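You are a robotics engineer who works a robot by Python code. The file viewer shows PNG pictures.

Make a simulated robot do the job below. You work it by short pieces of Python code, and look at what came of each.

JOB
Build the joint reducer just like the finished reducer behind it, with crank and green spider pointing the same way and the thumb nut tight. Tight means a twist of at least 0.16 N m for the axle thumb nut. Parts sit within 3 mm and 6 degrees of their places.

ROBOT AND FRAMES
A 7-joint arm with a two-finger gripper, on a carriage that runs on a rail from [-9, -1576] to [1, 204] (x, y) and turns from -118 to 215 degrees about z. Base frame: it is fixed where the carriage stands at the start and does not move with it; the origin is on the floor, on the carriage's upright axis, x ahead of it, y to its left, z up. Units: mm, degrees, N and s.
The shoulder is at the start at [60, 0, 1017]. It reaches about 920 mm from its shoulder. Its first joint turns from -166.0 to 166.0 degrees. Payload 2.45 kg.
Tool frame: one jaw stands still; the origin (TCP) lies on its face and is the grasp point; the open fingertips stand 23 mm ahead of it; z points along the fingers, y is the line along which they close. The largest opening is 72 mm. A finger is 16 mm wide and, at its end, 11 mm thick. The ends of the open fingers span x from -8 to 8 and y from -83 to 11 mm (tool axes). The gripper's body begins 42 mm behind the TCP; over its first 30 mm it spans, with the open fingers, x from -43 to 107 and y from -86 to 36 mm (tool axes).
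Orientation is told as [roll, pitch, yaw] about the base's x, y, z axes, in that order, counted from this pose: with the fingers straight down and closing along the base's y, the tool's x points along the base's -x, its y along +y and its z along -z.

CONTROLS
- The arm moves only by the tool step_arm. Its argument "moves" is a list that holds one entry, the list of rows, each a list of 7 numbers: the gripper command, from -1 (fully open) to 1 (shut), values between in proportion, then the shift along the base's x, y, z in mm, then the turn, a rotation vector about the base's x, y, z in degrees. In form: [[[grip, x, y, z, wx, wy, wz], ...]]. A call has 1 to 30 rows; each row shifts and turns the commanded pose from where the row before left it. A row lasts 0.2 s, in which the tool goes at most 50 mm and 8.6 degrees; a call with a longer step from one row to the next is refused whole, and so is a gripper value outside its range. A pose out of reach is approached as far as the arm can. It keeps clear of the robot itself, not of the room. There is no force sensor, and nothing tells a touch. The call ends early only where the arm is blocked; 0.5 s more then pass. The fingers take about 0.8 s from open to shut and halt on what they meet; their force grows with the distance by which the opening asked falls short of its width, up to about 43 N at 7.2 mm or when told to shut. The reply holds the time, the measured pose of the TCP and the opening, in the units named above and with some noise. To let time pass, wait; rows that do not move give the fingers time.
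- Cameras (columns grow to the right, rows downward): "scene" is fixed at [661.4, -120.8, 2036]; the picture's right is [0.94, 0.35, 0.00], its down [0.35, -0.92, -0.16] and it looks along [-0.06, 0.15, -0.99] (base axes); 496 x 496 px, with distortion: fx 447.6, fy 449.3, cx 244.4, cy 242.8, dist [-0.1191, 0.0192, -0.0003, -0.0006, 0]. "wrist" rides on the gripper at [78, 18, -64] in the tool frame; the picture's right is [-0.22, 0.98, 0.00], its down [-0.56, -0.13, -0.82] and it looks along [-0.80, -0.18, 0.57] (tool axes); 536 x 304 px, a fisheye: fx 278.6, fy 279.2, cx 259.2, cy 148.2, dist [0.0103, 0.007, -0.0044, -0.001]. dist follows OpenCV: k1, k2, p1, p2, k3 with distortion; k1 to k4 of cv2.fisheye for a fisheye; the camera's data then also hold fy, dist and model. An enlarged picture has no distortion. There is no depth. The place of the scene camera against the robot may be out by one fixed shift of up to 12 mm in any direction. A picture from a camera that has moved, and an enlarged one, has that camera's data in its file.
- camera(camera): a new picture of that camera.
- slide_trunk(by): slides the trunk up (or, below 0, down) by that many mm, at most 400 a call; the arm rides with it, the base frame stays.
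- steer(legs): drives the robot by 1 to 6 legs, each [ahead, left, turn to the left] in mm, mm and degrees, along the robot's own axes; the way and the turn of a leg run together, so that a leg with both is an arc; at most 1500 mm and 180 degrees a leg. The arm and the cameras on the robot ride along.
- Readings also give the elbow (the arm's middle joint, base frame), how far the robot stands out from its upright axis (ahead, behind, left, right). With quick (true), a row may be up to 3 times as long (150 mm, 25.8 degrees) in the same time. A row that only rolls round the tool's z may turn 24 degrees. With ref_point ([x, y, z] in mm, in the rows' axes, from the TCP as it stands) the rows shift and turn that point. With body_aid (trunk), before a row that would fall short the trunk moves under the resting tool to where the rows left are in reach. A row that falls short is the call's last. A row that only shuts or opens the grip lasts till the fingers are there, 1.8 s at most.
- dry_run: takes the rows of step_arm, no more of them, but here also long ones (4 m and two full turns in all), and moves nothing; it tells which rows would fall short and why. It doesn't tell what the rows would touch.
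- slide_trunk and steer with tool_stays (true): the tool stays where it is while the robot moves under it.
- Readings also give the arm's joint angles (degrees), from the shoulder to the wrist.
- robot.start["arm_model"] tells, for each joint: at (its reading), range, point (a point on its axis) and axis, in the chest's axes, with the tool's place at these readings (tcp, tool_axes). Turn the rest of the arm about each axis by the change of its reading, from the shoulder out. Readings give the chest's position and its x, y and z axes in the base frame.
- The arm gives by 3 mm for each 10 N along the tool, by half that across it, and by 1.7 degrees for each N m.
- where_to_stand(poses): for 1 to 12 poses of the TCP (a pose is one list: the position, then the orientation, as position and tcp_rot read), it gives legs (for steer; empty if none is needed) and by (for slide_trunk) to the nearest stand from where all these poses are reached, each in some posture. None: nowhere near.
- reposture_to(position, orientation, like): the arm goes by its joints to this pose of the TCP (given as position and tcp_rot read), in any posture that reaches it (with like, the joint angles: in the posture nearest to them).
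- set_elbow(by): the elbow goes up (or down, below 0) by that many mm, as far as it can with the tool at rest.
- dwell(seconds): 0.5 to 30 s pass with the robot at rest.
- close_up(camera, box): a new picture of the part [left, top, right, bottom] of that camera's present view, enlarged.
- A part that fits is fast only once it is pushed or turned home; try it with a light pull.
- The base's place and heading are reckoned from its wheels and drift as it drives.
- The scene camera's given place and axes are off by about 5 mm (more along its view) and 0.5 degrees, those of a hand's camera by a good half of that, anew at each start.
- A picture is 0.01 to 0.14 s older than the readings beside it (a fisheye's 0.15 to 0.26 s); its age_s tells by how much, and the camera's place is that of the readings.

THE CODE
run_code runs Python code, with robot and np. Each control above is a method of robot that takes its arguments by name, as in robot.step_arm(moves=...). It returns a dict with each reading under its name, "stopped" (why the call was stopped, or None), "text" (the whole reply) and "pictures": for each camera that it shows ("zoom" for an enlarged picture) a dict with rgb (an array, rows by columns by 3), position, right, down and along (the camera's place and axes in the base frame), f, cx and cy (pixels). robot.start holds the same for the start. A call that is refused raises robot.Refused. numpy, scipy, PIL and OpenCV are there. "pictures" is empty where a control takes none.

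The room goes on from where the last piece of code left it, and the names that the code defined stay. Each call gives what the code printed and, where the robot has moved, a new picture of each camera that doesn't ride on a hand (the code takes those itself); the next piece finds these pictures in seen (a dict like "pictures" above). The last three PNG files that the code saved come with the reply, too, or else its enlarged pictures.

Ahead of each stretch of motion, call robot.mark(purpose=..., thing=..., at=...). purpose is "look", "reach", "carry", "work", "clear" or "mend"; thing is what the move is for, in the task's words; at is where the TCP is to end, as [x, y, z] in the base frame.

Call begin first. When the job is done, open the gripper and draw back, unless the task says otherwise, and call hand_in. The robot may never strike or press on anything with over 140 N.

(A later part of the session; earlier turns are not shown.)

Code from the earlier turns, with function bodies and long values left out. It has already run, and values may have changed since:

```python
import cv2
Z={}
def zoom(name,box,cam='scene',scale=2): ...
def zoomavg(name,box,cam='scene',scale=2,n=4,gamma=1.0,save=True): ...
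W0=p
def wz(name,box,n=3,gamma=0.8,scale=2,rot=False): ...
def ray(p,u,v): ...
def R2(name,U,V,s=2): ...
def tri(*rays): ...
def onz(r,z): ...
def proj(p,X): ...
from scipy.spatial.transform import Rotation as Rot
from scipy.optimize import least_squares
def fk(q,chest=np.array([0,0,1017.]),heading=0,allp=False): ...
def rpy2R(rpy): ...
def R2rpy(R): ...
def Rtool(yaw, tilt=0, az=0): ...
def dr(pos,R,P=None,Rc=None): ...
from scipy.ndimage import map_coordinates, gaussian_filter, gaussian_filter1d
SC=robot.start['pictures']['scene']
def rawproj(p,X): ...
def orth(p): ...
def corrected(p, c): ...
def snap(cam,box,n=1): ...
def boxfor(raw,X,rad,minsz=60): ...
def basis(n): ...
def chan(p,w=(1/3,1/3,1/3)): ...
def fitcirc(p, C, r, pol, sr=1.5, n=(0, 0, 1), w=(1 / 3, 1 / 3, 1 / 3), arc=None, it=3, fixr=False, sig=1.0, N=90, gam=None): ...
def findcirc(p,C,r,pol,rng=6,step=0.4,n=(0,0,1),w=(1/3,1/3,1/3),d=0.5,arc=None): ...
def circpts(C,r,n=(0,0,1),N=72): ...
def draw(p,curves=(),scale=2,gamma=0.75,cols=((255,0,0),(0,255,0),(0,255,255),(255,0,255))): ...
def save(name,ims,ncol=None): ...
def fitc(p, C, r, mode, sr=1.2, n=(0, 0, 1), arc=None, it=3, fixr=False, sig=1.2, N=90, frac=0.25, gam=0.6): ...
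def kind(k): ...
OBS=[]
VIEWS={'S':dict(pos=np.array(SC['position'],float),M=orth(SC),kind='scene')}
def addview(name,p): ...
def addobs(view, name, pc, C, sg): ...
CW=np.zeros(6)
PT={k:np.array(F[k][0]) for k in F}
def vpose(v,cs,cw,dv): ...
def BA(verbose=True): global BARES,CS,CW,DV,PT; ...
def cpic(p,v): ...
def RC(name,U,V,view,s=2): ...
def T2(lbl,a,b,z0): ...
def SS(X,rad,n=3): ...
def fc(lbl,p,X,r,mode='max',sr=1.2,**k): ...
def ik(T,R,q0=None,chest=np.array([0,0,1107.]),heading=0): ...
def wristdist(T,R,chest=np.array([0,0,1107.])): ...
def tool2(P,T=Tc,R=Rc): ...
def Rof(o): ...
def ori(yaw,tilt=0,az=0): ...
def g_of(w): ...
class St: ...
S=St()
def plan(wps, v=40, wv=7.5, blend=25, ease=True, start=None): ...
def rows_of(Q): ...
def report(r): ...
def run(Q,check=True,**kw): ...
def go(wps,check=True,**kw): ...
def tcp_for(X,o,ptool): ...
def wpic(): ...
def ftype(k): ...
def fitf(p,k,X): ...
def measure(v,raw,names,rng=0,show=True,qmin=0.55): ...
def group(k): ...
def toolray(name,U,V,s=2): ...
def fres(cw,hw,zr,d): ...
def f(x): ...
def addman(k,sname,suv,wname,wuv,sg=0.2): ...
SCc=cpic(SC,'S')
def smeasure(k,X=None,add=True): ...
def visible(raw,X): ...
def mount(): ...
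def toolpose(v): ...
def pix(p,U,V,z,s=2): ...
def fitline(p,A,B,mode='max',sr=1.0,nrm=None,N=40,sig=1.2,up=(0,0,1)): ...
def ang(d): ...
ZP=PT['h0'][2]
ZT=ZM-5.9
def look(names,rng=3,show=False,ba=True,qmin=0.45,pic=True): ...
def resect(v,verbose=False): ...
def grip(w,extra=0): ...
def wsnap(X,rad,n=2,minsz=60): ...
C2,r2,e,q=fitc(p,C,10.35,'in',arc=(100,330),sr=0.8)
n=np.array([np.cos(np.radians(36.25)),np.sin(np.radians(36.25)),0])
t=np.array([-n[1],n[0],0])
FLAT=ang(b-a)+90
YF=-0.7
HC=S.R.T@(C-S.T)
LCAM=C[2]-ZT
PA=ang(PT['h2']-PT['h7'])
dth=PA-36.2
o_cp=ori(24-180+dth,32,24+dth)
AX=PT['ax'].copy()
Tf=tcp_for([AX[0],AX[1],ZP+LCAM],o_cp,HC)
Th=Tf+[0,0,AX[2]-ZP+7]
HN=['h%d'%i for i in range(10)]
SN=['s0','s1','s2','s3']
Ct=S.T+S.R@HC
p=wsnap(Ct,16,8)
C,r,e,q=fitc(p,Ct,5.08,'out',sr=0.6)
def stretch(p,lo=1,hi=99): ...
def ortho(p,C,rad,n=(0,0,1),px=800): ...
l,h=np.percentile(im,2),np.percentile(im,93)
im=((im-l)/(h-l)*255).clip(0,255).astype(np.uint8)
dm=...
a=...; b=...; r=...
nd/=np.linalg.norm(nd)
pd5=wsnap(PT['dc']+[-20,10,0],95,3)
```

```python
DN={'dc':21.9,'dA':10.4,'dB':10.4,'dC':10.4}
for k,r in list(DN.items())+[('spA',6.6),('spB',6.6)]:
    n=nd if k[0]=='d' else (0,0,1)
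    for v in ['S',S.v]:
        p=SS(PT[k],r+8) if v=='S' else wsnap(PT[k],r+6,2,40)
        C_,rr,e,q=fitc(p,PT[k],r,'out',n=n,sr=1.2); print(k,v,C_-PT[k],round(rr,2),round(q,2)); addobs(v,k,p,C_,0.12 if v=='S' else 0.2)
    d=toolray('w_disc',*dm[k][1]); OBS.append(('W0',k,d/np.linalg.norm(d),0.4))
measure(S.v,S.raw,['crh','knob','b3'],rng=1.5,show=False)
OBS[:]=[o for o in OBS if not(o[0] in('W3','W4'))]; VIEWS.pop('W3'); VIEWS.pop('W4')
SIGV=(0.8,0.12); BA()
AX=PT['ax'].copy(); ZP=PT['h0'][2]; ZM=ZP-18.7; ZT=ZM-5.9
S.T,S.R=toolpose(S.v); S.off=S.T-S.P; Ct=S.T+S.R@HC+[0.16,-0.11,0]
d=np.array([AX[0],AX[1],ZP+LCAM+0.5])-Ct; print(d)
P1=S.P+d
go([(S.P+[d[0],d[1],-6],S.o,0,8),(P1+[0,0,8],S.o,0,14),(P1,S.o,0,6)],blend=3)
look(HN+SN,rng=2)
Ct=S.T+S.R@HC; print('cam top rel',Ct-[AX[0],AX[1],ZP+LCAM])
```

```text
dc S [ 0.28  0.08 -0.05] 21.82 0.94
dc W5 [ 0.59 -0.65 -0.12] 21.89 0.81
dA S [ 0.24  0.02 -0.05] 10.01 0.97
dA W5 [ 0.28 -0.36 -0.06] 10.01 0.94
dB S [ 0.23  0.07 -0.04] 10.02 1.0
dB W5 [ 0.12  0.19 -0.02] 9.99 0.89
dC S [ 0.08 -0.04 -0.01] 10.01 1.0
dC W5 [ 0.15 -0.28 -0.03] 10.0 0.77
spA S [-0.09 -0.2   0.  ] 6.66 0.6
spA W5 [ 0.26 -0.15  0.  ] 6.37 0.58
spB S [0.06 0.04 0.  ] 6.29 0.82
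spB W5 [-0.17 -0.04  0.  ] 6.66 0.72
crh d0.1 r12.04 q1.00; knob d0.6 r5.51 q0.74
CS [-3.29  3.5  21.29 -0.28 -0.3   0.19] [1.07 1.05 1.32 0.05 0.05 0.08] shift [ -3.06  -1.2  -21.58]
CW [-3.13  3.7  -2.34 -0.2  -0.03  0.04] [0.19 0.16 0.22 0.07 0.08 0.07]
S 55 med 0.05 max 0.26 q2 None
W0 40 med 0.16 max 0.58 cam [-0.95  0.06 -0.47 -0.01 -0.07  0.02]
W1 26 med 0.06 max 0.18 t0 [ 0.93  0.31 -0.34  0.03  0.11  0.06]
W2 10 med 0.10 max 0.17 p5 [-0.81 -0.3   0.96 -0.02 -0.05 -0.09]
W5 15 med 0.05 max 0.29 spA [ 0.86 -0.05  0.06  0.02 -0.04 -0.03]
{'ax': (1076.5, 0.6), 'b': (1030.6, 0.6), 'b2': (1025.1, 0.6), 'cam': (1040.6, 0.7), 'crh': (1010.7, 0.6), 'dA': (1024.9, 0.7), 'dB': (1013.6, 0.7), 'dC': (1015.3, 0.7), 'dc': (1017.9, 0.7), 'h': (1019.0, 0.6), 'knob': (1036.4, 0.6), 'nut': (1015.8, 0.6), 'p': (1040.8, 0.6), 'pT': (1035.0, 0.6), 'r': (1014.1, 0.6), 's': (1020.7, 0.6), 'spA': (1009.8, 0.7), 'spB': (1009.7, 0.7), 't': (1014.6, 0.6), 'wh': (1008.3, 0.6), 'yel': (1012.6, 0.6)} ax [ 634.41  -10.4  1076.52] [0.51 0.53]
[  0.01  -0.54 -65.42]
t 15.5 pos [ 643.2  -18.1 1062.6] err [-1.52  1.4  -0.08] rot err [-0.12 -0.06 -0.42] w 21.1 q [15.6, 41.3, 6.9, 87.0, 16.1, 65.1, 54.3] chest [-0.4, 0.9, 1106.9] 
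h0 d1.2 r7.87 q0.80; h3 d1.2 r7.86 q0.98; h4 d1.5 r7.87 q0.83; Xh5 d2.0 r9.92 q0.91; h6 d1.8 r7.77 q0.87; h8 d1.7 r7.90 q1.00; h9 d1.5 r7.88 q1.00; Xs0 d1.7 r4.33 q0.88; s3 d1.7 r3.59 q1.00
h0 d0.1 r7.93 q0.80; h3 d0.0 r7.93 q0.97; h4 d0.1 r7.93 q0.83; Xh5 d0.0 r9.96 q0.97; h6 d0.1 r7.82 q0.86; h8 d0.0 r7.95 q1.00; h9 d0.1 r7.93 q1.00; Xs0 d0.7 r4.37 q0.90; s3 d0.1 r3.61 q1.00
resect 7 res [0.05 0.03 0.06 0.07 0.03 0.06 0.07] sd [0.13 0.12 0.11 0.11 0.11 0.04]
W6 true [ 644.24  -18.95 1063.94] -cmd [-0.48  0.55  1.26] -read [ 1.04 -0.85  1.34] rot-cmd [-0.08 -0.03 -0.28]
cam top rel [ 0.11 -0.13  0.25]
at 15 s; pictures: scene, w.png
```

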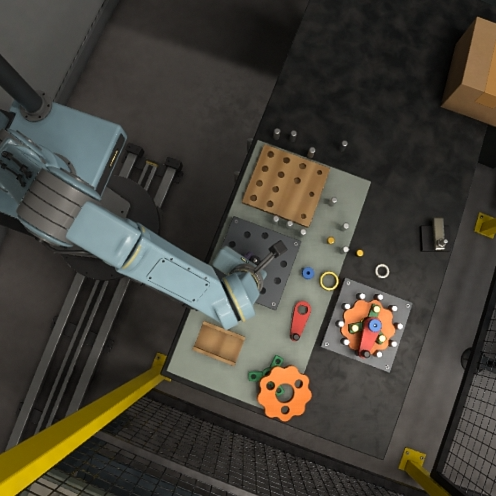

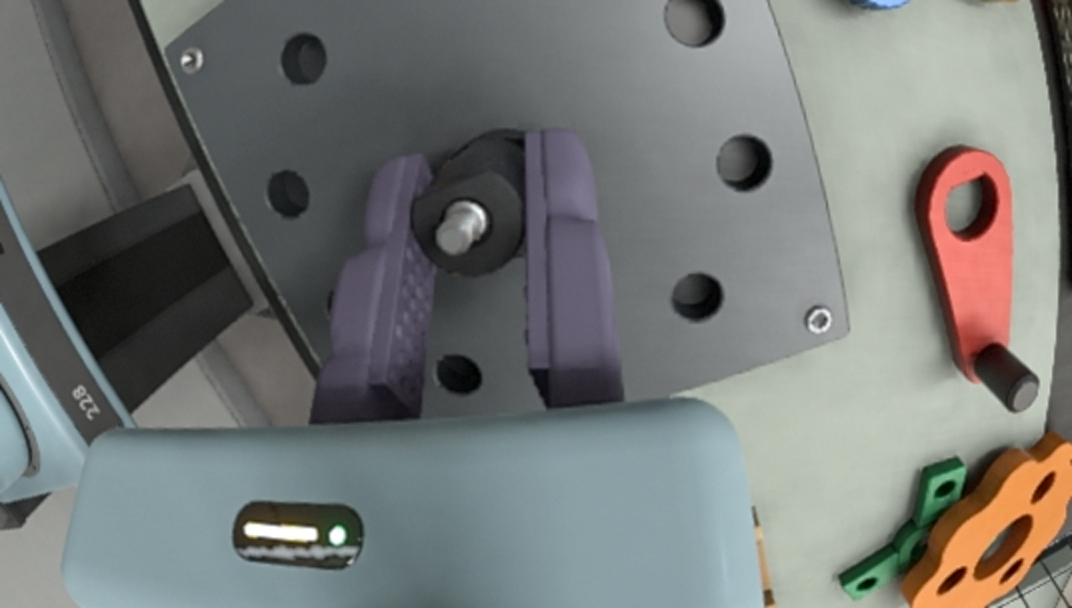

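```python
def boxpts(x,y,z,d=4):
    g=[np.linspace(a,b,max(2,int(np.ceil((b-a)/d))+1)) for a,b in (x,y,z)]; P=np.stack(np.meshgrid(*g,indexing='ij'),-1).reshape(-1,3)
    on=np.zeros(len(P),bool)
    for i,(a,b) in enumerate((x,y,z)): on|=np.isclose(P[:,i],a)|np.isclose(P[:,i],b)
    return P[on]
FING=np.vstack([boxpts((-8,8),(0,11),(8,23),2),boxpts((-8.5,8.5),(0,14),(-15,8),3),boxpts((-9,9),(0,17),(-42,-15),4)])
BODY=np.vstack([boxpts((-43,43),(-86,36),(-72,-42),5),boxpts((40,107),(-10,42),(-100,-42),5)])
th_=np.linspace(0,2*np.pi,48,endpoint=False); FL=np.array([[r*np.cos(t),r*np.sin(t),z] for r,z in [(48,-72),(48,-85),(50,-100),(52,-120),(60,-150),(65,-185)] for t in th_])
def handpts(w): 
    F1=FING+[0,YF,0]; F2=FING*[1,-1,1]+[0,YF-w,0]; return np.vstack([F1,F2]),np.vstack([BODY,FL])
ENV={}
def cyl(k,c,r,top): ENV[k]=('c',np.array(c[:2],float),r,top)
def bx(k,x,y,top): ENV[k]=('b',np.array([(x[0]+x[1])/2,(y[0]+y[1])/2]),np.array([(x[1]-x[0])/2,(y[1]-y[0])/2]),top)
def sdf(e,P):
    if e[0]=='c': h=np.linalg.norm(P[:,:2]-e[1],axis=1)-e[2]
    else:
        q=np.abs(P[:,:2]-e[1])-e[2]; h=np.linalg.norm(np.maximum(q,0),axis=1)+np.minimum(q.max(1),0)
    v=P[:,2]-e[3]; return np.hypot(np.maximum(h,0),np.maximum(v,0))+np.minimum(np.maximum(h,v),0)
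def clearance(Q,off=None,skip=(),held=None,lim=8,wheld=None):
    off=S.off if off is None else off; res={}
    for a,b in zip(Q[:-1],Q[1:]):
        for t in (0.33,0.67,1):
            q=a+(b-a)*t; R=Rof(q[3:6]); Fp,Bp=handpts(q[6] if wheld is None else wheld)
            for nm,Pn in (('fing',Fp),('body',Bp))+((('held',held),) if held is not None else ()):
                W=Pn@R.T+q[:3]+off
                for k,e in ENV.items():
                    if k in skip or W[:,2].min()>e[3]+lim: continue
                    d=sdf(e,W).min()
                    if d<lim: res[(nm,k)]=min(res.get((nm,k),99),round(float(d),1))
    print('clearance',res); return res
for k in ['p%d'%i for i in range(1,11)]: cyl(k,PT[k],6.9,PT[k][2])
for k in ['b1','b2','b3']: cyl(k,PT[k],8,PT[k][2])
cyl('yel',PT['yel'],20.8,PT['yel'][2]); cyl('nut',PT['nut'],13.6,PT['nut'][2]); cyl('wh',PT['wh'],16,PT['wh'][2]); cyl('knob',PT['knob'],8,PT['knob'][2])
cyl('crh',PT['crh'],18,PT['crh'][2]); cyl('disc',PT['dc'],65,ZP+11)
cyl('axle',AX,3,AX[2]); cyl('shaft',AX,11,ZP+46.3); cyl('ecc',AX+[0,-4,0],16,ZP+11.5)
bx('plate',(AX[0]-82,AX[0]+82),(AX[1]-82,AX[1]+82),ZP+0); bx('mat',(520,825),(-300,268),ZM); bx('table',(505,1150),(-330,1200),ZT); bx('rack',(565,722),(113,268),PT['r0'][2]+.5)
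RCN=np.mean([PT['t%d'%i] for i in range(4)],0); ZR=ZP-6
bx('refplate',(RCN[0]-82,RCN[0]+82),(RCN[1]-82,RCN[1]+82),ZR+2); cyl('refpins',RCN,72,ZR+32); cyl('refnut',RCN,19,ZR+61.5); cyl('refknob',RCN+[0,-62,0],10,ZR+71)
RY=20.7; o_y=ori(0,10,0); R=Rof(o_y); Y=PT['yel']
Tg=tcp_for([Y[0],Y[1],ZM+2.9],o_y,[0,YF-RY,23]); Th=Tg+[-2,3,21]; print(Tg,wristdist(Th,R))
ty=Rof(S.o)[:,1]
robot.mark(purpose='clear',thing='eccentric cam shaft',at=[float(x) for x in S.P+[0,0,52]])
grip(30)
Q=plan([(S.P+2.5*ty,S.o,30,4),(S.P+2.5*ty+[0,0,58],S.o,34,22),(Th+[-15,0,45],ori(-8,11,8),54),(Th,o_y,54,20)],v=35,blend=[2,15,25],wv=8.3)
print(len(Q)); clearance(Q)
```

```text
[ 802.2    31.49 1025.8 ] 719.3602141847595
t 16.0 pos [ 644.9  -20.6 1063.7] err [ 0.18 -1.1   1.02] rot err [-0.12 -0.06 -0.42] w 30.4 q [15.7, 41.3, 6.9, 86.9, 16.1, 65.2, 54.2] chest [-0.1, 0.7, 1106.8] 
19
clearance {('fing', 'shaft'): 0.6, ('fing', 'axle'): 3.5}
at 16 s; pictures: scene
```

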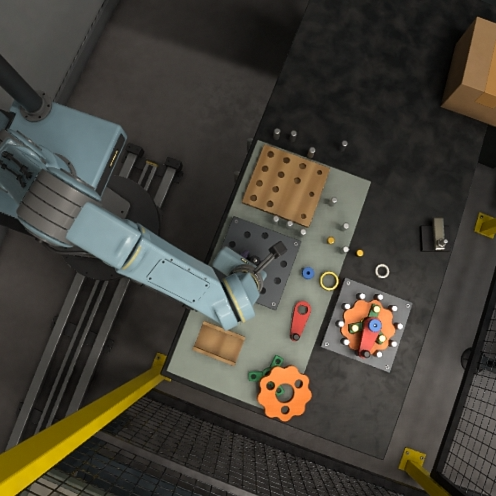

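```python
Q=plan([(S.P+2.5*ty,S.o,30,5),(S.P+2.5*ty+[0,0,52],S.o,36,24)],blend=2); run(Q)
robot.mark(purpose='reach',thing='yellow bush',at=[float(x) for x in Tg])
Q=plan([(S.P+[45,10,8],S.o*0.72,42),(Th+[-15,0,45],ori(-8,11,8),54),(Th,o_y,54,20)],v=35,blend=[25,25],wv=8.3)
print(len(Q)); c=clearance(Q)
if min(list(c.values())+[9])>4: run(Q); look(['yel','nut','t0','t1','crh','wh','b2','p10'],rng=4,show=True)
```

```text
t 17.2 pos [ 644.8  -20.5 1113.4] err [-2.36 -0.45 -1.28] rot err [-0.1   0.02 -0.37] w 35.2 q [15.1, 38.0, 6.0, 83.6, 12.4, 72.3, 55.8] chest [-0.1, 0.7, 1106.8] 
17
clearance {}
t 20.9 pos [ 798.2   35.9 1048.2] err [-2.    1.41  1.4 ] rot err [0.2  0.2  0.03] w 53.7 q [-0.3, 64.8, 9.4, 35.6, -33.4, 83.1, -17.9] chest [-0.2, 0.5, 1106.8] 
yel d1.6 r16.93 q1.00; t0 d1.9 r3.63 q1.00; t1 d2.1 r3.68 q0.92; crh d1.8 r11.99 q0.72; wh d2.1 r12.14 q0.87; b2 d1.2 r6.32 q0.54; p10 d1.4 r5.19 q0.81
yel d0.0 r16.91 q1.00; t0 d0.3 r3.62 q1.00; t1 d0.1 r3.68 q0.93; crh d0.1 r12.01 q0.71; wh d0.3 r12.06 q0.87; b2 d0.6 r6.29 q0.56; p10 d0.1 r5.18 q0.83
resect 7 res [0.03 0.16 0.04 0.06 0.19 0.34 0.06] sd [0.13 0.1  0.1  0.05 0.07 0.06]
W7 true [ 797.24   35.92 1046.72] -cmd [-2.97  1.43 -0.09] -read [-0.96  0.02 -1.48] rot-cmd [ 0.11  0.29 -0.24]
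at 21 s; pictures: scene, w.png, feat.png
```

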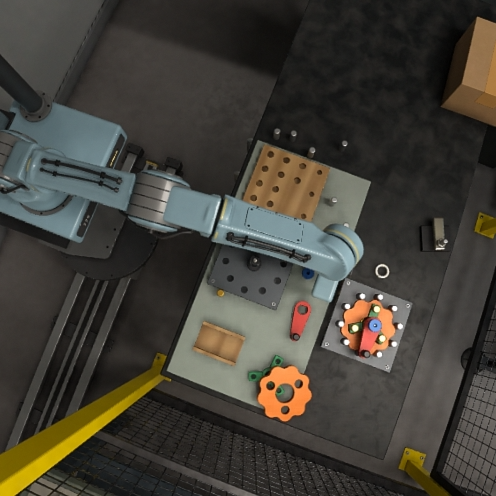

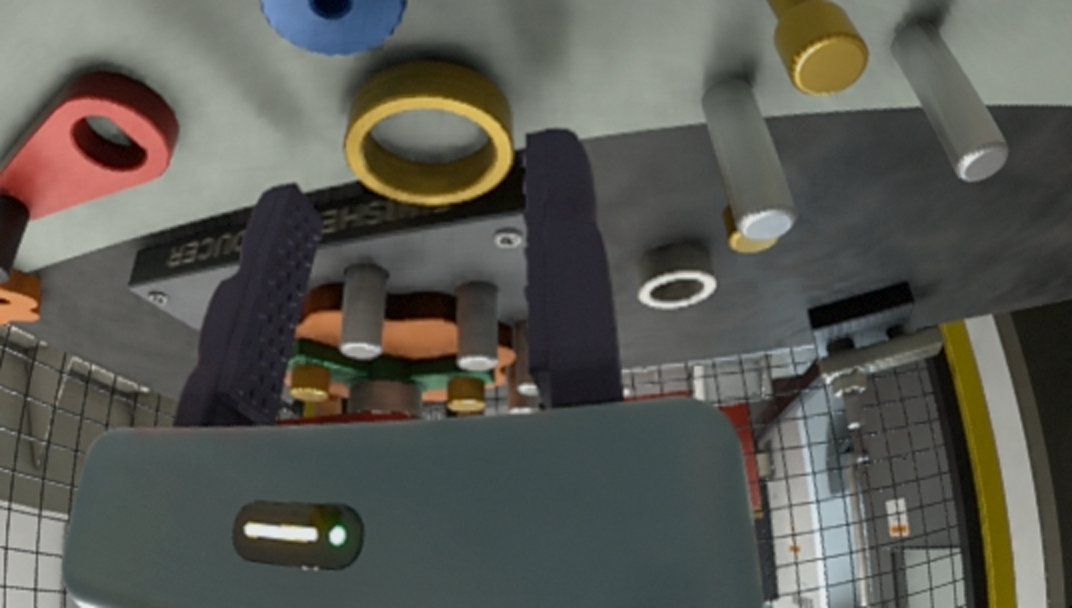

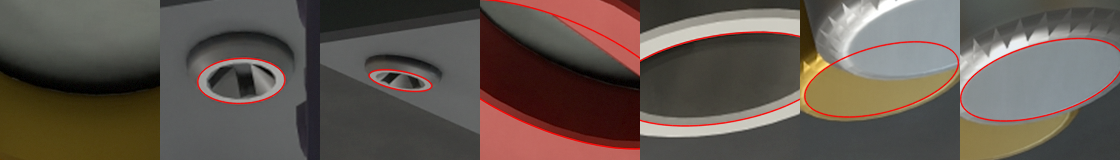

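```python
OBS[:]=[o for o in OBS if not(o[0]==S.v and o[1]=='b2')]; BA(False); S.T,S.R=toolpose(S.v); S.off=S.T-S.P
def upd():
    global AX,ZP,ZM,ZT,RCN,ZR,PA,SCc
    AX=PT['ax'].copy(); ZP=PT['h0'][2]; ZM=ZP-18.7; ZT=ZM-5.9; RCN=np.mean([PT['t%d'%i] for i in range(4)],0); ZR=ZP+PT['t0'][2]-PT['s0'][2]; PA=ang(PT['h2']-PT['h7']); SCc=cpic(SC,'S')
upd(); print(AX,ZP,ZR-ZP,PT['yel'],S.off,CW)
p=cpic(snap('wrist',[125,105,275,225],4),S.v); c=np.array([RCN[0],RCN[1],ZR]); up=np.array([0,0,1.])
save('a',draw(p,[circpts(c+up*22.5,16),circpts(c+up*36.5,16),circpts(c+up*12.3,18)],gamma=0.55))
p=wsnap(PT['yel'],26,3); Y=PT['yel']
print(fitc(p,Y,20.3,'in',sr=0.8))
for h in [11,11.5,12,12.5]:
    C_,r_,e,q=fitc(p,Y-[0,0,h],20.6,'max',arc=(120,240),sr=1.5,fixr=True); print(h,C_-Y,q)
save('b',draw(p,[circpts(Y-up*11.8,20.7)]))
p=SS([AX[0],AX[1],ZP+30],25,5); im=ortho(p,[AX[0],AX[1],ZP+46.3],22,px=881); save('c',((im/255)**0.5*330).clip(0,255).astype(np.uint8))
C_,r_,e,q=fitc(p,[AX[0],AX[1]-4,ZP+11.4],15.5,'in',arc=(150,390),sr=1.0); print(C_-AX,r_,q,ang(AX-C_))
```

```text
[ 634.67  -10.31 1076.36] 1018.7837638787634 -6.1274527240149155 [ 806.48   10.21 1012.48] [-2.63  1.43 -0.38] [-3.    3.74 -2.4  -0.18 -0.08  0.03]
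(array([ 806.45,   10.17, 1012.48]), np.float64(20.249354894640206), 0.02594898372080401, 1.0)
11 [ -0.61   0.12 -11.  ] 0.9888888888888889
11.5 [ -0.23  -0.07 -11.5 ] 0.9555555555555556
12 [  0.15  -0.27 -12.  ] 0.9222222222222223
12.5 [  0.53  -0.48 -12.5 ] 0.9
[  0.11  -4.21 -46.18] 15.33186809750527 0.8 91.54411522174962
at 21 s; pictures: a.png, b.png, c.png
```

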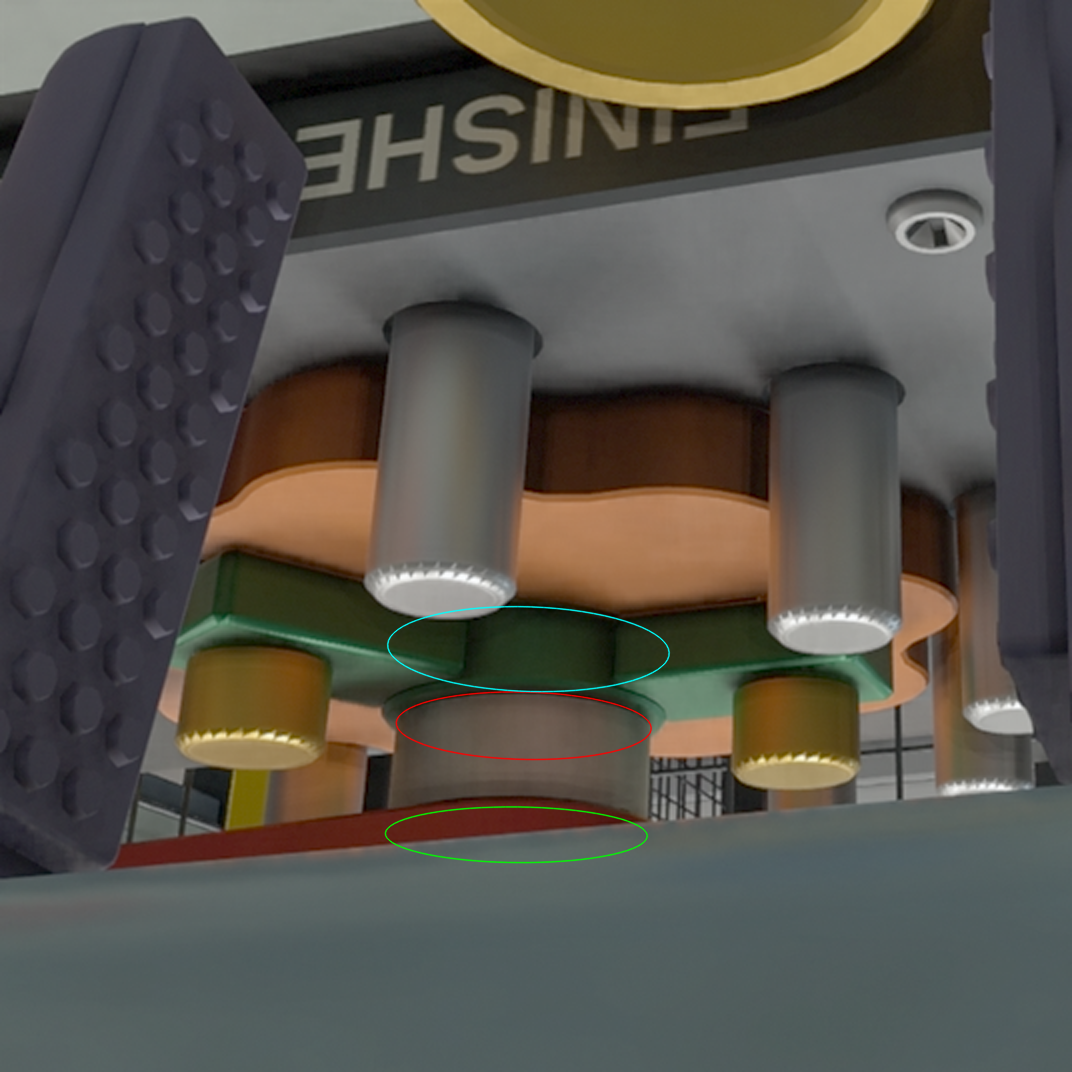

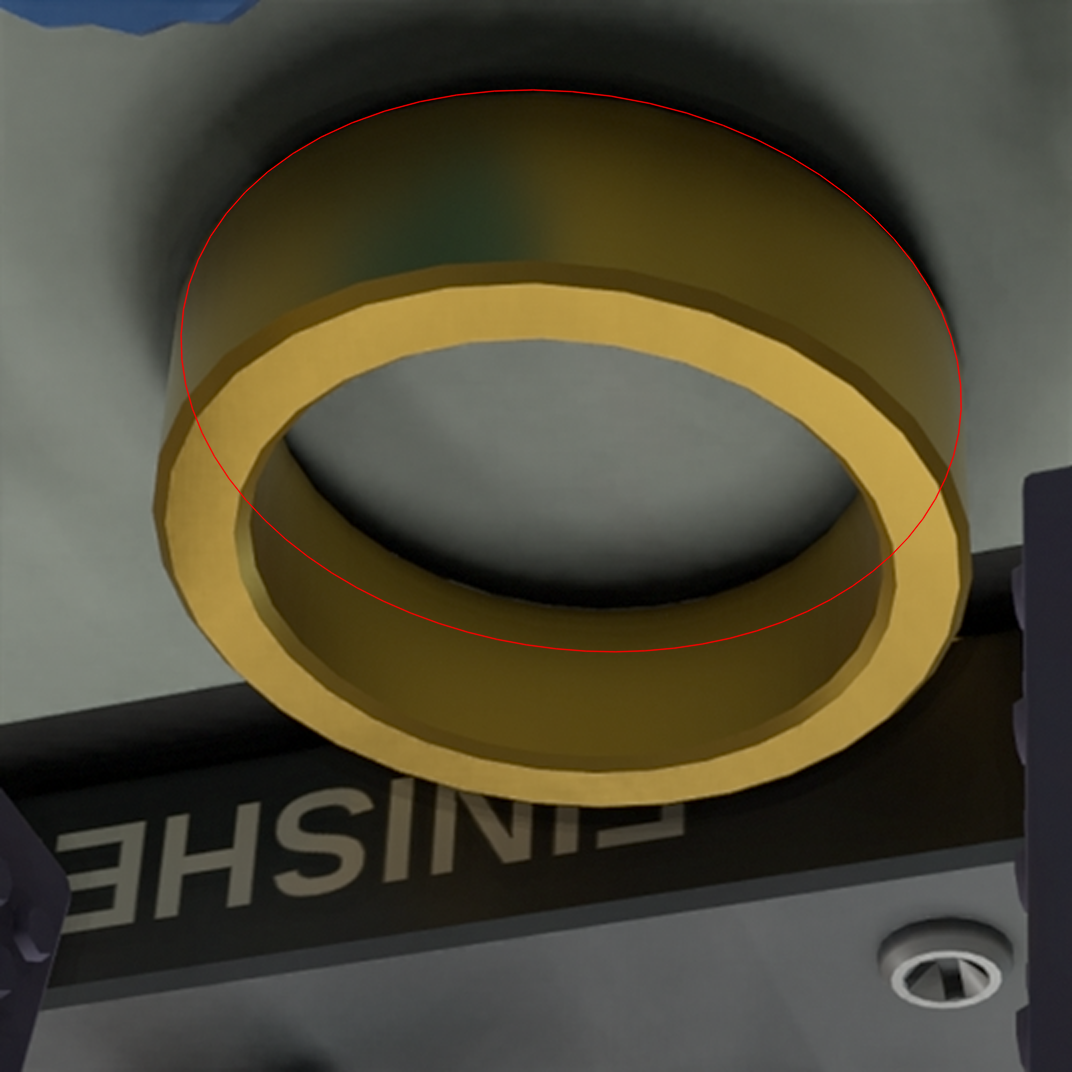

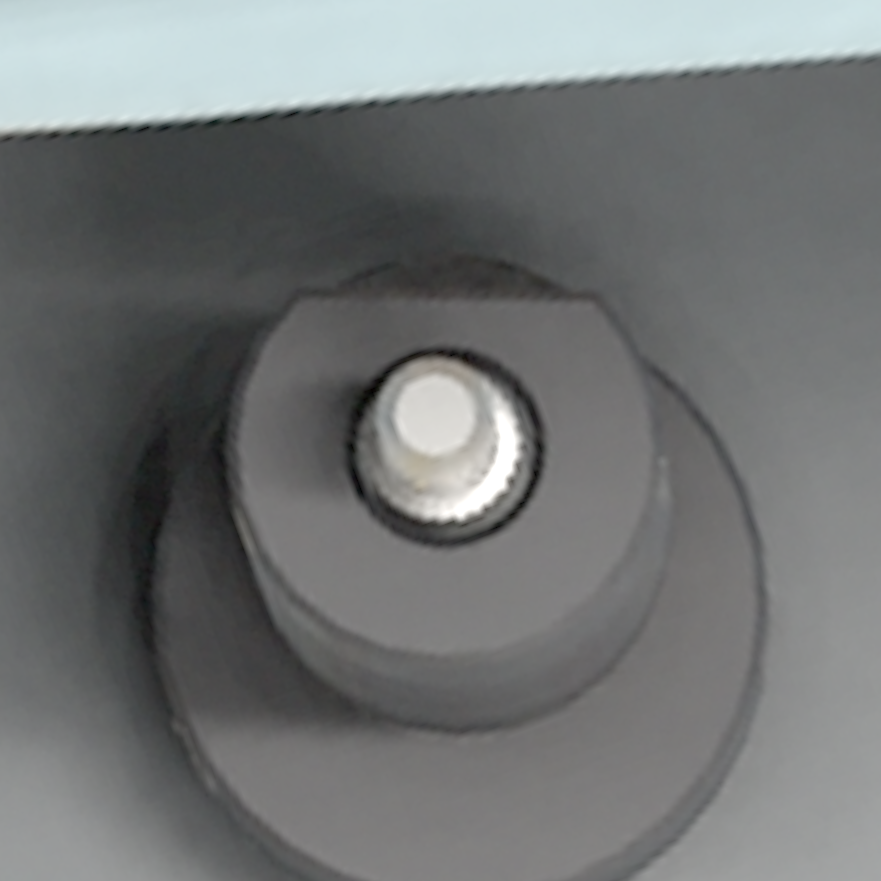

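```python
RY=20.85; Y=PT['yel']; HY=Y[2]-ZM; print(HY)
Tg=tcp_for([Y[0],Y[1],ZM+3.1],o_y,[0,YF-RY-0.5,23]); Pg=Tg-S.off; ty=Rof(o_y)[:,1]
go([(Pg+1.5*ty+[0,0,9],o_y,52,9),(Pg,o_y,48,5)],blend=4)
grip(0)
look(['t0','t1','wh','p10','crh'],rng=2)
p=wsnap(Y,26,2); C,r,e,q=fitc(p,Y,16.9,'out',arc=[(-60,60),(120,240)]); print(C-Y,r,q); C2,r2,e,q=fitc(p,Y,20.25,'in',arc=[(-60,60),(120,240)],sr=0.8); print(C2-Y,r2,q)
HYC=S.R.T@((C+C2)/2-S.T); print(HYC)
save('a',draw(p,[circpts(C,r),circpts(C2,r2)]))
```

```text
12.395370366143766
t 22.1 pos [ 805.    31.6 1028. ] err [-0.12  0.77  1.79] rot err [0.2  0.1  0.03] w 48.4 q [-0.1, 67.6, 9.3, 33.0, -33.3, 82.8, -18.4] chest [-0.2, 0.7, 1106.8] 
t 23.1 pos [ 805.3   32.5 1029. ] err [0.18 1.67 2.79] rot err [0.1  0.1  0.02] w 39.8 q [-0.2, 67.3, 9.3, 33.6, -33.2, 82.3, -18.0] chest [-0.2, 0.7, 1106.8] 
t1 d3.3 r3.31 q0.53; Xwh d2.3 r13.74 q0.46; Xp10 d3.0 r3.74 q0.52; crh d3.2 r11.55 q0.53
Xt0 d0.8 r3.39 q0.36; t1 d0.8 r3.94 q0.56; Xwh d0.2 r13.54 q0.38; Xp10 d0.6 r3.74 q0.42; crh d1.5 r12.28 q0.62
resect 2 res [0.09 0.12] sd [0.34 0.69 0.51 0.14 0.16 0.11]
W8 true [ 803.74   32.97 1027.12] -cmd [-1.38  2.14  0.91] -read [-1.56  0.47 -1.88] rot-cmd [ 0.06 -0.22 -0.03]
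[0.81 1.61 0.  ] 17.323208862306547 0.9111111111111111
[0.87 1.64 0.  ] 20.73009126275247 0.9222222222222223
[ -0.94 -21.15  15.02]
at 23 s; pictures: scene, w.png, a.png
```

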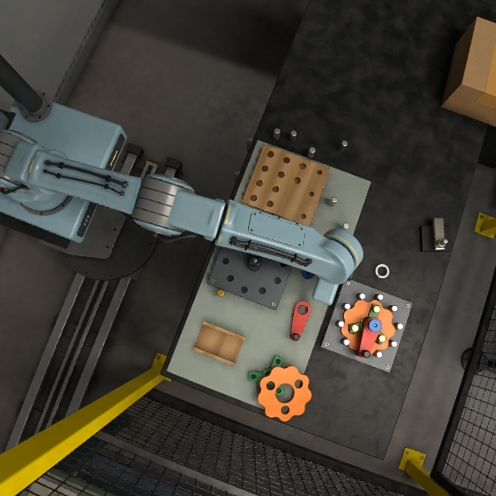

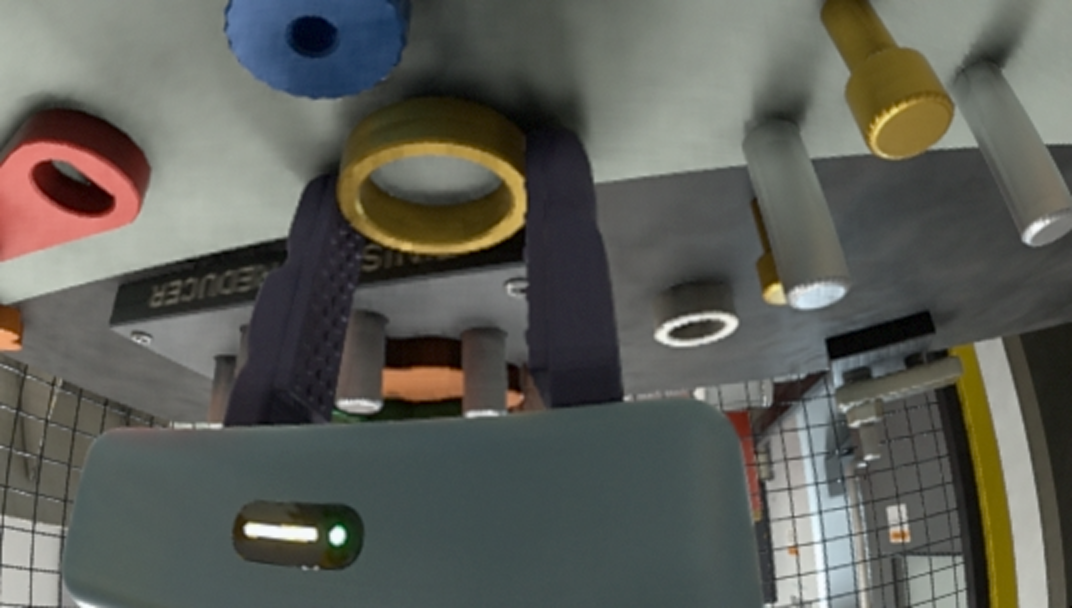

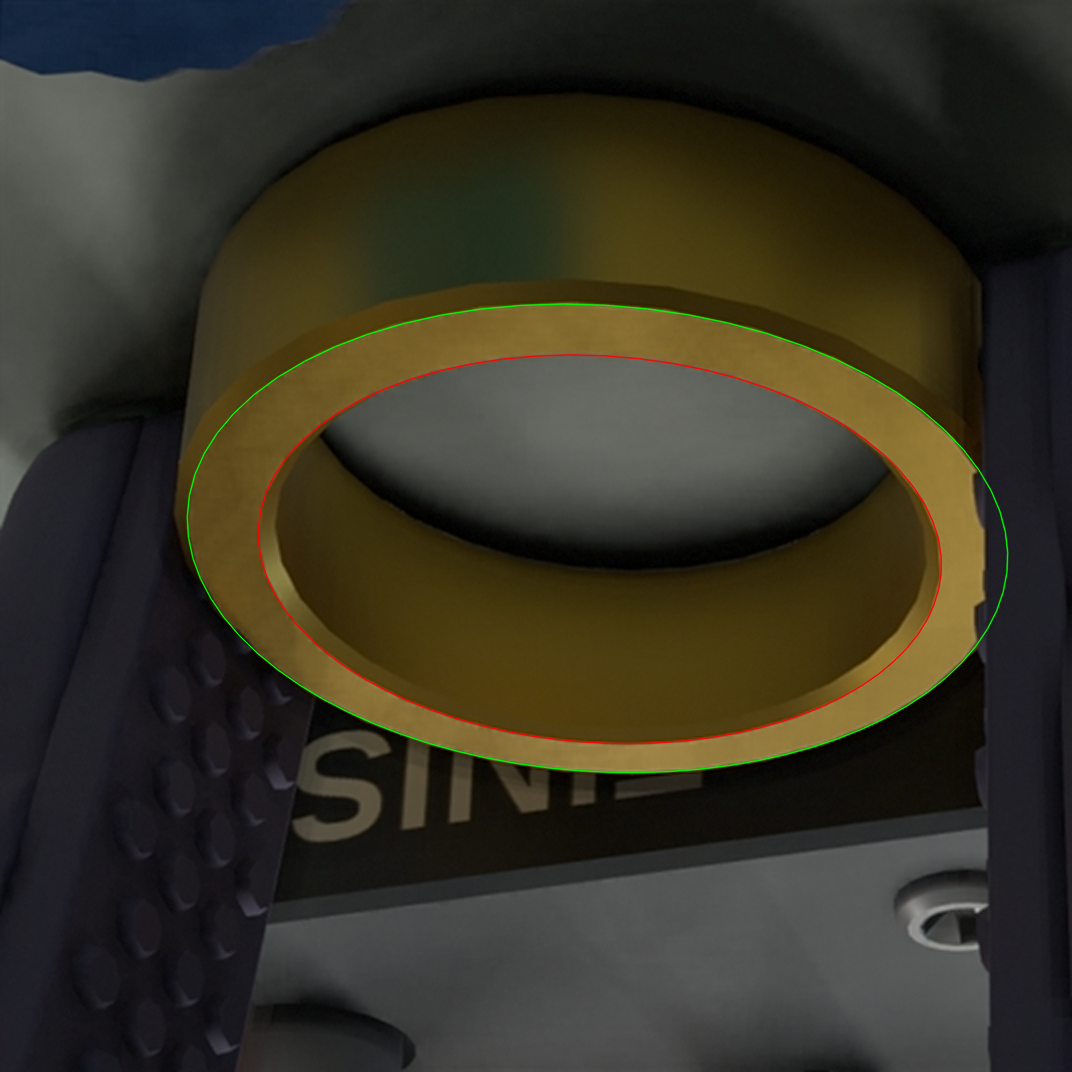

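```python
def toolpic(p):
    q={k:v for k,v in p.items()}; mp,ma=mount(); q['position']=mp; q['right'],q['down'],q['along']=ma.T; return q
def tsnap(Xt,rad,n=2,minsz=50):
    return toolpic(snap('wrist',boxfor(toolpic(W0),Xt,rad,minsz),n))
def mcirc(r,z=0,mode='out',arcs=((0,360),),c=(0,0),N=60,sg=1):
    th=np.radians(np.concatenate([np.linspace(a,b,max(4,int(N*(b-a)/360)),endpoint=False) for a,b in arcs])); U=np.c_[np.cos(th),np.sin(th),0*th]
    return dict(X=U*r+[c[0],c[1],z],N=U,T=np.c_[-U[:,1],U[:,0],0*th],mode=mode,sg=sg)
def mline(A,B,Nv,mode='max',N=20,sg=1):
    A=np.array(A,float);B=np.array(B,float); t=np.linspace(0,1,N)[:,None]
    return dict(X=A+(B-A)*t,N=np.tile(np.array(Nv,float),(N,1)),T=np.tile((B-A)/np.linalg.norm(B-A),(N,1)),mode=mode,sg=sg)
def edges(p,X,Nv,mode,sr,sig=1.2,frac=0.3,gam=0.6):
    key=('G',sig,gam)
    if key not in p: p[key]=[gaussian_filter(255*(np.maximum(p['avg'][...,c],0)/255)**gam,sig) for c in range(3)]
    G=p[key]; H,W=G[0].shape; s=np.linspace(-sr,sr,61)
    if mode=='out': s=s[::-1]
    uv=proj(p,X[:,None,:]+Nv[:,None,:]*s[None,:,None]); ins=((uv[...,0]>1)&(uv[...,0]<W-2)&(uv[...,1]>1)&(uv[...,1]<H-2)).all(1)
    I=np.stack([map_coordinates(g,[uv[...,1],uv[...,0]],order=1,mode='nearest') for g in G],-1)
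    step=np.linalg.norm(uv[:,-1]-uv[:,0],axis=1)/60
    D=np.linalg.norm(np.gradient(gaussian_filter1d(I,1.5,axis=1,mode='nearest'),axis=1),axis=-1)/np.maximum(step,1e-3)[:,None]
    pk=(D[:,1:-1]>=D[:,:-2])&(D[:,1:-1]>D[:,2:])&(D[:,1:-1]>0.8)
    if mode=='max': j=(D[:,1:-1]*pk).argmax(1)+1; ok=pk.any(1)
    else: g_=pk&(D[:,1:-1]>frac*np.minimum(D.max(1),np.median(D.max(1)))[:,None]); j=g_.argmax(1)+1; ok=g_.any(1)
    i=np.arange(len(X)); d0,d1,d2=D[i,j-1],D[i,j],D[i,j+1]; off=np.clip(0.5*(d0-d2)/np.minimum(d0-2*d1+d2,-1e-9),-1,1)
    ss=s[j]+off*(s[1]-s[0]); return proj(p,X+Nv*ss[:,None]),ok&ins
def fitmodel(pics,model,C,R,prior=(3,3,3,3,3,3),srs=(2.0,1.2,0.7,0.6),verbose=True,axes=None):
    # pose of a model (origin C, axes R); the prior (mm, deg) is in the axes given (default: the model's)
    if isinstance(pics,dict): pics=[pics]
    C0=np.array(C,float); Rm0=np.array(R,float); x=np.zeros(6); A=Rm0 if axes is None else axes
    def pose(x): return C0+A@x[:3],Rot.from_rotvec(A@np.radians(x[3:])).as_matrix()@Rm0
    for sr in srs:
        C,R=pose(x); data=[]; tot=0
        for ip,p in enumerate(pics):
            for m in (model(C,R,p) if callable(model) else model):
                if 'pic' in m and m['pic']!=ip: continue
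                X=m['X']@R.T+C; uv,ok=edges(p,X,m['N']@R.T,m['mode'],sr); tot+=len(X)
                t=proj(p,X+0.1*m['T']@R.T)-proj(p,X); n=np.c_[-t[:,1],t[:,0]]; n/=np.linalg.norm(n,axis=1,keepdims=True)
                sc=((X-p['position'])@p['along'])/p['f']
                if ok.any(): data.append((p,m['X'][ok],uv[ok],n[ok],sc[ok]/m['sg']))
        def f(x):
            C,R=pose(x); e=np.concatenate([((proj(p,X@R.T+C)-uv)*n).sum(1)*sc for p,X,uv,n,sc in data]); f.e=e
            k=max(0.06,sr*0.15); return np.r_[np.sign(e)*np.sqrt(np.log1p((e/k)**2))*k/0.15,x/np.array(prior)]
        o=least_squares(f,x); x=o.x; f(x)
    C,R=pose(x); q=(np.abs(f.e)<0.15).sum()/tot
    if verbose: print('fit x',x,'med %.3f q %.2f'%(np.median(np.abs(f.e)),q),'sd',np.sqrt(np.diag(np.linalg.inv(o.jac.T@o.jac))))
    fitmodel.q=q
    return C,R
def mdraw(p,model,C,R,scale=2,gamma=0.65):
    im=draw(p,scale=scale,gamma=gamma)
    for m in (model(C,R,p) if callable(model) else model):
        for u,v in ((proj(p,m['X']@R.T+C)+0.5)*scale-0.5):
            if abs(u)<1e4 and abs(v)<1e4: cv2.circle(im,(int(round(u*16)),int(round(v*16))),20,(255,0,0),-1,cv2.LINE_AA,4)
    return im
MY=[mcirc(16.91,0,'out'),mcirc(20.25,0,'in',arcs=((-60,60),(120,300)))]
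Rh=Rof(S.o).T; pt=toolpic(p)
HYC,HYR=fitmodel(pt,MY,HYC+[0.8,0,-2],Rh); print(HYC,'tilt in world',Rof(S.o)@HYR[:,2])
save('a',mdraw(pt,MY,HYC,HYR))
```

```text
fit x [-0.74  0.71 -0.47 -0.13  0.03 -0.  ] med 0.023 q 0.95 sd [0.16 0.07 0.12 0.13 0.13 3.  ]
[  0.67 -20.44  13.36] tilt in world [0. 0. 1.]
at 23 s; pictures: a.png
```

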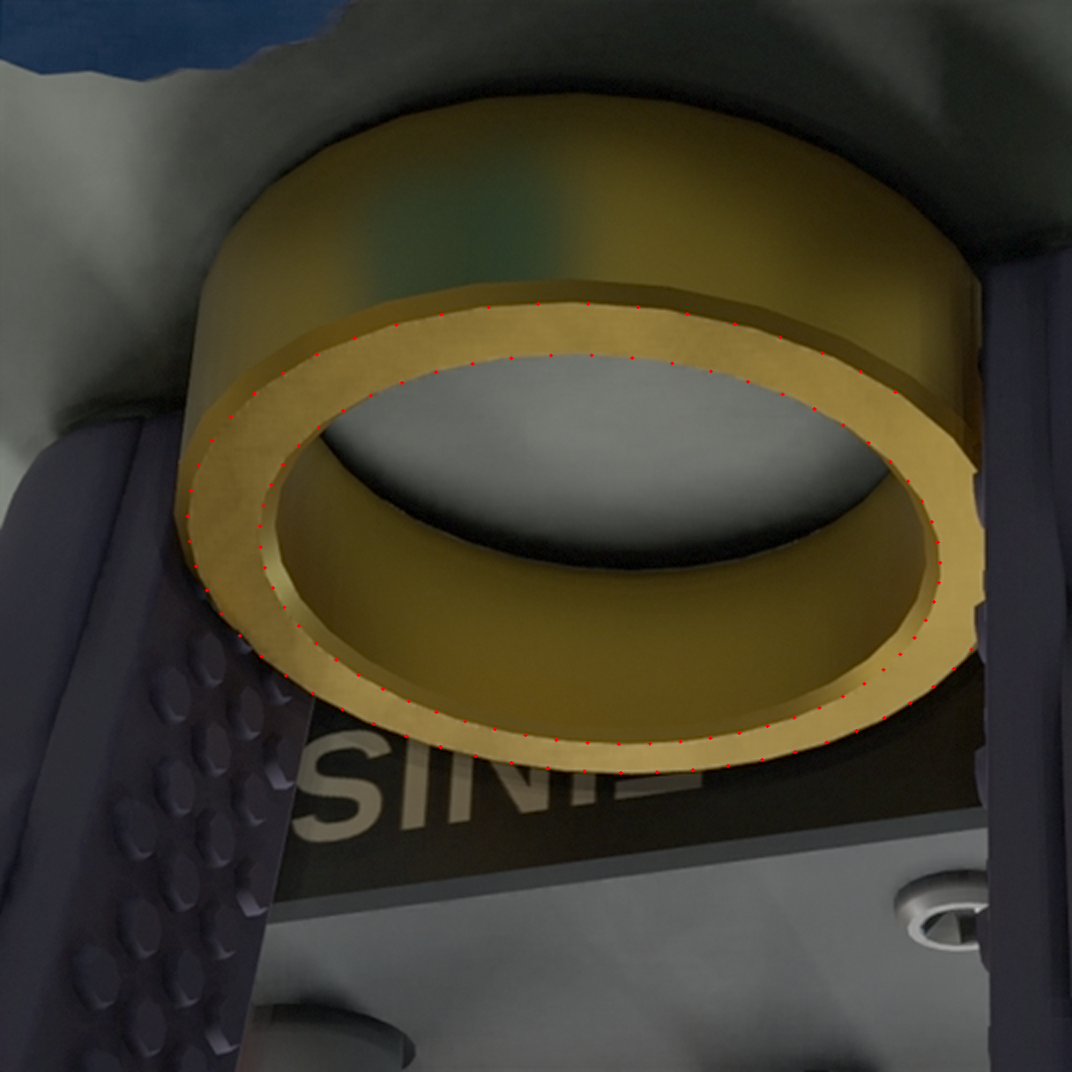

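```python
ENV.pop('yel'); EC=np.array([AX[0]+0.05,AX[1]-4.1,ZP])
o_yp=ori(40,10,40); off0=np.array([-1.,1,0.5])
Tf=tcp_for(EC+[0,0,HY],o_yp,HYC); Th=tcp_for([AX[0],AX[1]-0.5,ZP+HY+19],o_yp,HYC)-off0
robot.mark(purpose='carry',thing='yellow bush',at=[float(x) for x in Tf])
held=np.vstack([circpts([0,0,-HY],r_) for r_ in (16.3,20.8)])@HYR.T+HYC
Q=plan([(S.P+[-4,0,35],S.o,0,22),(Th+[70,5,58],ori(25,10,25),0),(Th+[0,0,58],o_yp,0,25),(Th,o_yp,0,16)],v=35,blend=[25,30,12])
c=clearance(Q,off=off0,held=held,wheld=40); print(len(Q))
if min(list(c.values())+[9])>1: 
    run(Q); look(HN+SN+['ax'],rng=3)
    pt=tsnap(HYC,26); HYC,HYR=fitmodel(pt,MY,HYC,HYR); print(HYC,S.R@HYR[:,2],'rel',S.T+S.R@HYC-EC-[0,0,HY]); save('a',mdraw(pt,MY,HYC,HYR))
```

```text
clearance {('fing', 'mat'): 5.8, ('held', 'mat'): 4.2, ('held', 'shaft'): 4.8, ('held', 'ecc'): 7.3}
14
t 26.1 pos [ 619.9    4.  1062.3] err [-1.36  1.23 -0.65] rot err [-0.06  0.08 -0.2 ] w 39.8 q [18.9, 37.1, 26.0, 94.7, -26.8, 51.1, -43.0] chest [0.7, -0.6, 1106.6] 
Xh0 d3.7 r9.97 q0.94; h2 d1.1 r7.78 q0.82; h3 d0.8 r7.75 q0.77; h7 d1.2 r7.79 q0.96; h8 d1.4 r7.80 q0.98; Xh9 d0.7 r9.90 q0.90; s0 d2.2 r3.95 q0.61; s3 d1.7 r3.58 q1.00; ax d2.8 r1.90 q0.99
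Xh0 d0.0 r9.98 q0.98; h2 d0.1 r7.92 q0.82; h3 d0.2 r7.89 q0.77; h7 d0.0 r7.91 q0.97; h8 d0.1 r7.90 q0.99; Xh9 d0.2 r9.79 q0.92; s0 d0.6 r4.04 q0.61; s3 d0.1 r3.62 q1.00; ax d0.3 r1.98 q0.99
resect 7 res [0.12 0.13 0.03 0.07 0.43 0.05 0.12] sd [0.12 0.1  0.1  0.07 0.1  0.06]
W9 true [ 620.23    3.75 1062.86] -cmd [-1.03  0.97 -0.09] -read [ 0.33 -0.25  0.56] rot-cmd [-0.05  0.19 -0.17]
fit x [-0.1   0.07 -0.02  0.4   0.43  0.01] med 0.087 q 0.64 sd [0.2  0.09 0.15 0.18 0.18 3.  ]
[  0.77 -20.36  13.36] [0.01 0.   1.  ] rel [-0.29  3.51 18.35]
at 26 s; pictures: scene, w.png, a.png
```

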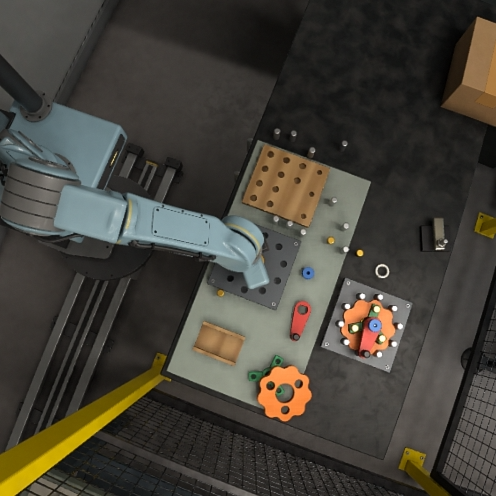

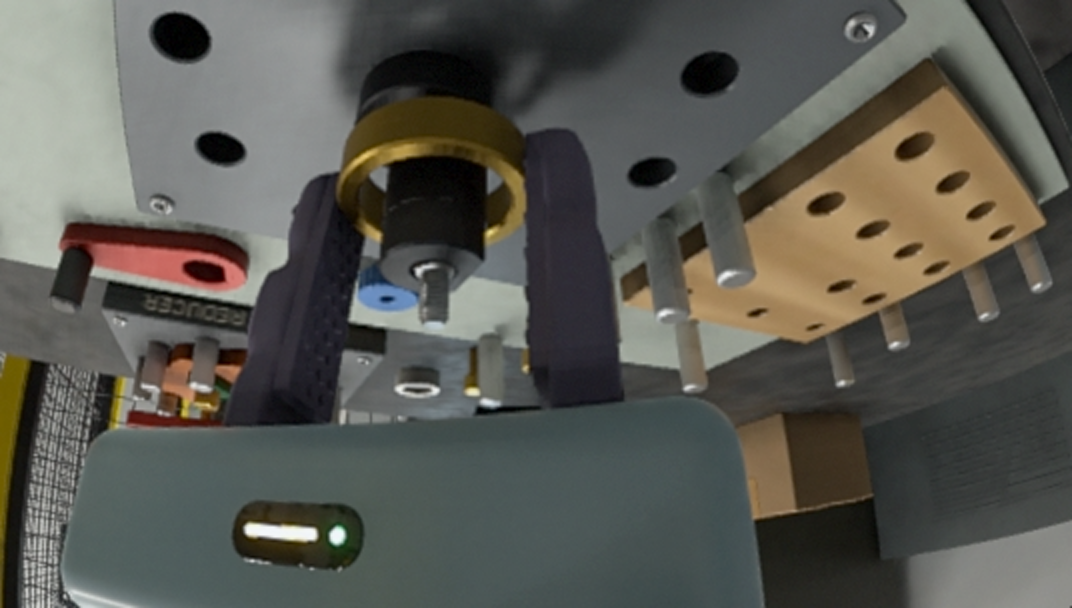

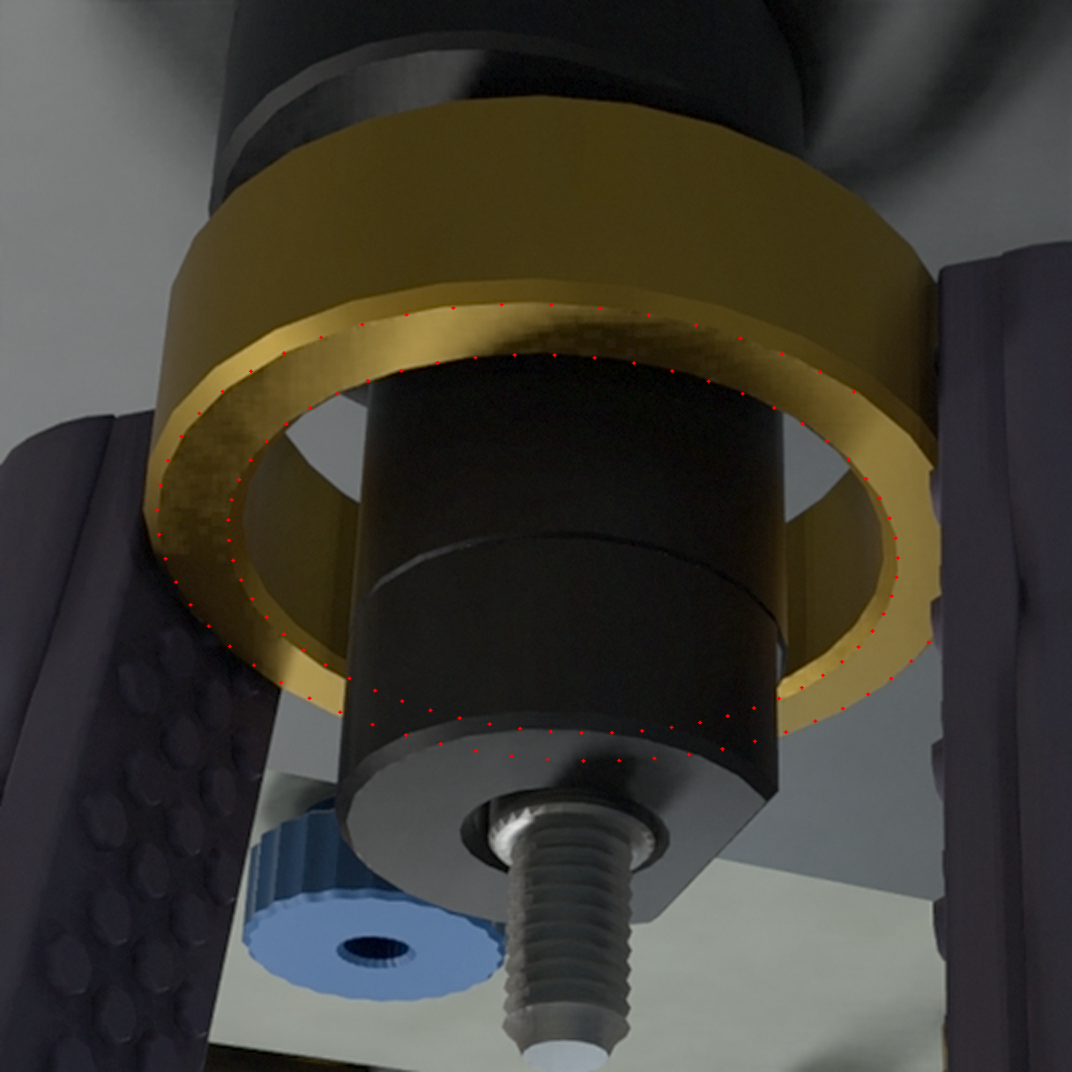

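```python
p=wsnap(EC+[0,0,11.5],22,3); C,r,e,q=fitc(p,EC+[0,0,11.8],15.4,'in',arc=(170,290),sr=1.0,fixr=True); print(C-EC,q)
d=EC+[0,0,HY+0.4]-(S.T+S.R@HYC); P1=S.P+d
go([(S.P+[d[0],d[1],-3.5],S.o,0,4),(P1,S.o,0,4)],blend=1.5)
look(HN+SN+['nut'],rng=3)
pt=tsnap(HYC,26); C_,R_=fitmodel(pt,MY,HYC,HYR); print(C_-HYC,S.R@R_[:,2],'rel',S.T+S.R@C_-EC-[0,0,HY])
```

```text
[ 0.37 -0.04 11.8 ] 0.7222222222222222
t 27.6 pos [ 620.1    1.  1046.4] err [-1.45  1.74  1.4 ] rot err [-0.01 -0.14 -0.12] w 39.8 q [19.1, 38.3, 25.5, 95.8, -26.6, 48.3, -42.3] chest [0.7, -0.5, 1106.6] 
Xh0 d3.3 r9.98 q0.96; h2 d2.5 r7.95 q0.89; h3 d2.4 r7.96 q0.87; h7 d2.1 r7.97 q1.00; h8 d2.3 r7.96 q0.99; Xh9 d3.7 r9.94 q0.87; Xs0 d1.8 r4.30 q0.72; s3 d2.8 r3.66 q0.98; Xnut d3.2 r4.85 q0.76
Xh0 d0.0 r9.95 q0.96; h2 d0.1 r7.92 q0.89; h3 d0.1 r7.92 q0.88; h7 d0.1 r7.92 q1.00; h8 d0.1 r7.91 q0.99; Xh9 d0.0 r9.93 q0.89; s0 d0.9 r4.08 q0.59; s3 d0.2 r3.63 q0.98; Xnut d1.1 r4.99 q0.62
resect 6 res [0.1  0.2  0.02 0.06 0.33 0.09] sd [0.11 0.14 0.1  0.09 0.1  0.08]
W10 true [ 620.16   -0.5  1045.36] -cmd [-1.39  0.24  0.37] -read [ 0.06 -1.5  -1.04] rot-cmd [-0.    0.06 -0.03]
fit x [ 0.21 -0.09 -0.04 -0.36 -0.53 -0.  ] med 0.034 q 0.66 sd [0.19 0.09 0.14 0.15 0.19 3.  ]
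[-0.2  -0.09  0.08] [-0.  0.  1.] rel [-0.07 -0.62  0.84]
at 28 s; pictures: scene, w.png
```

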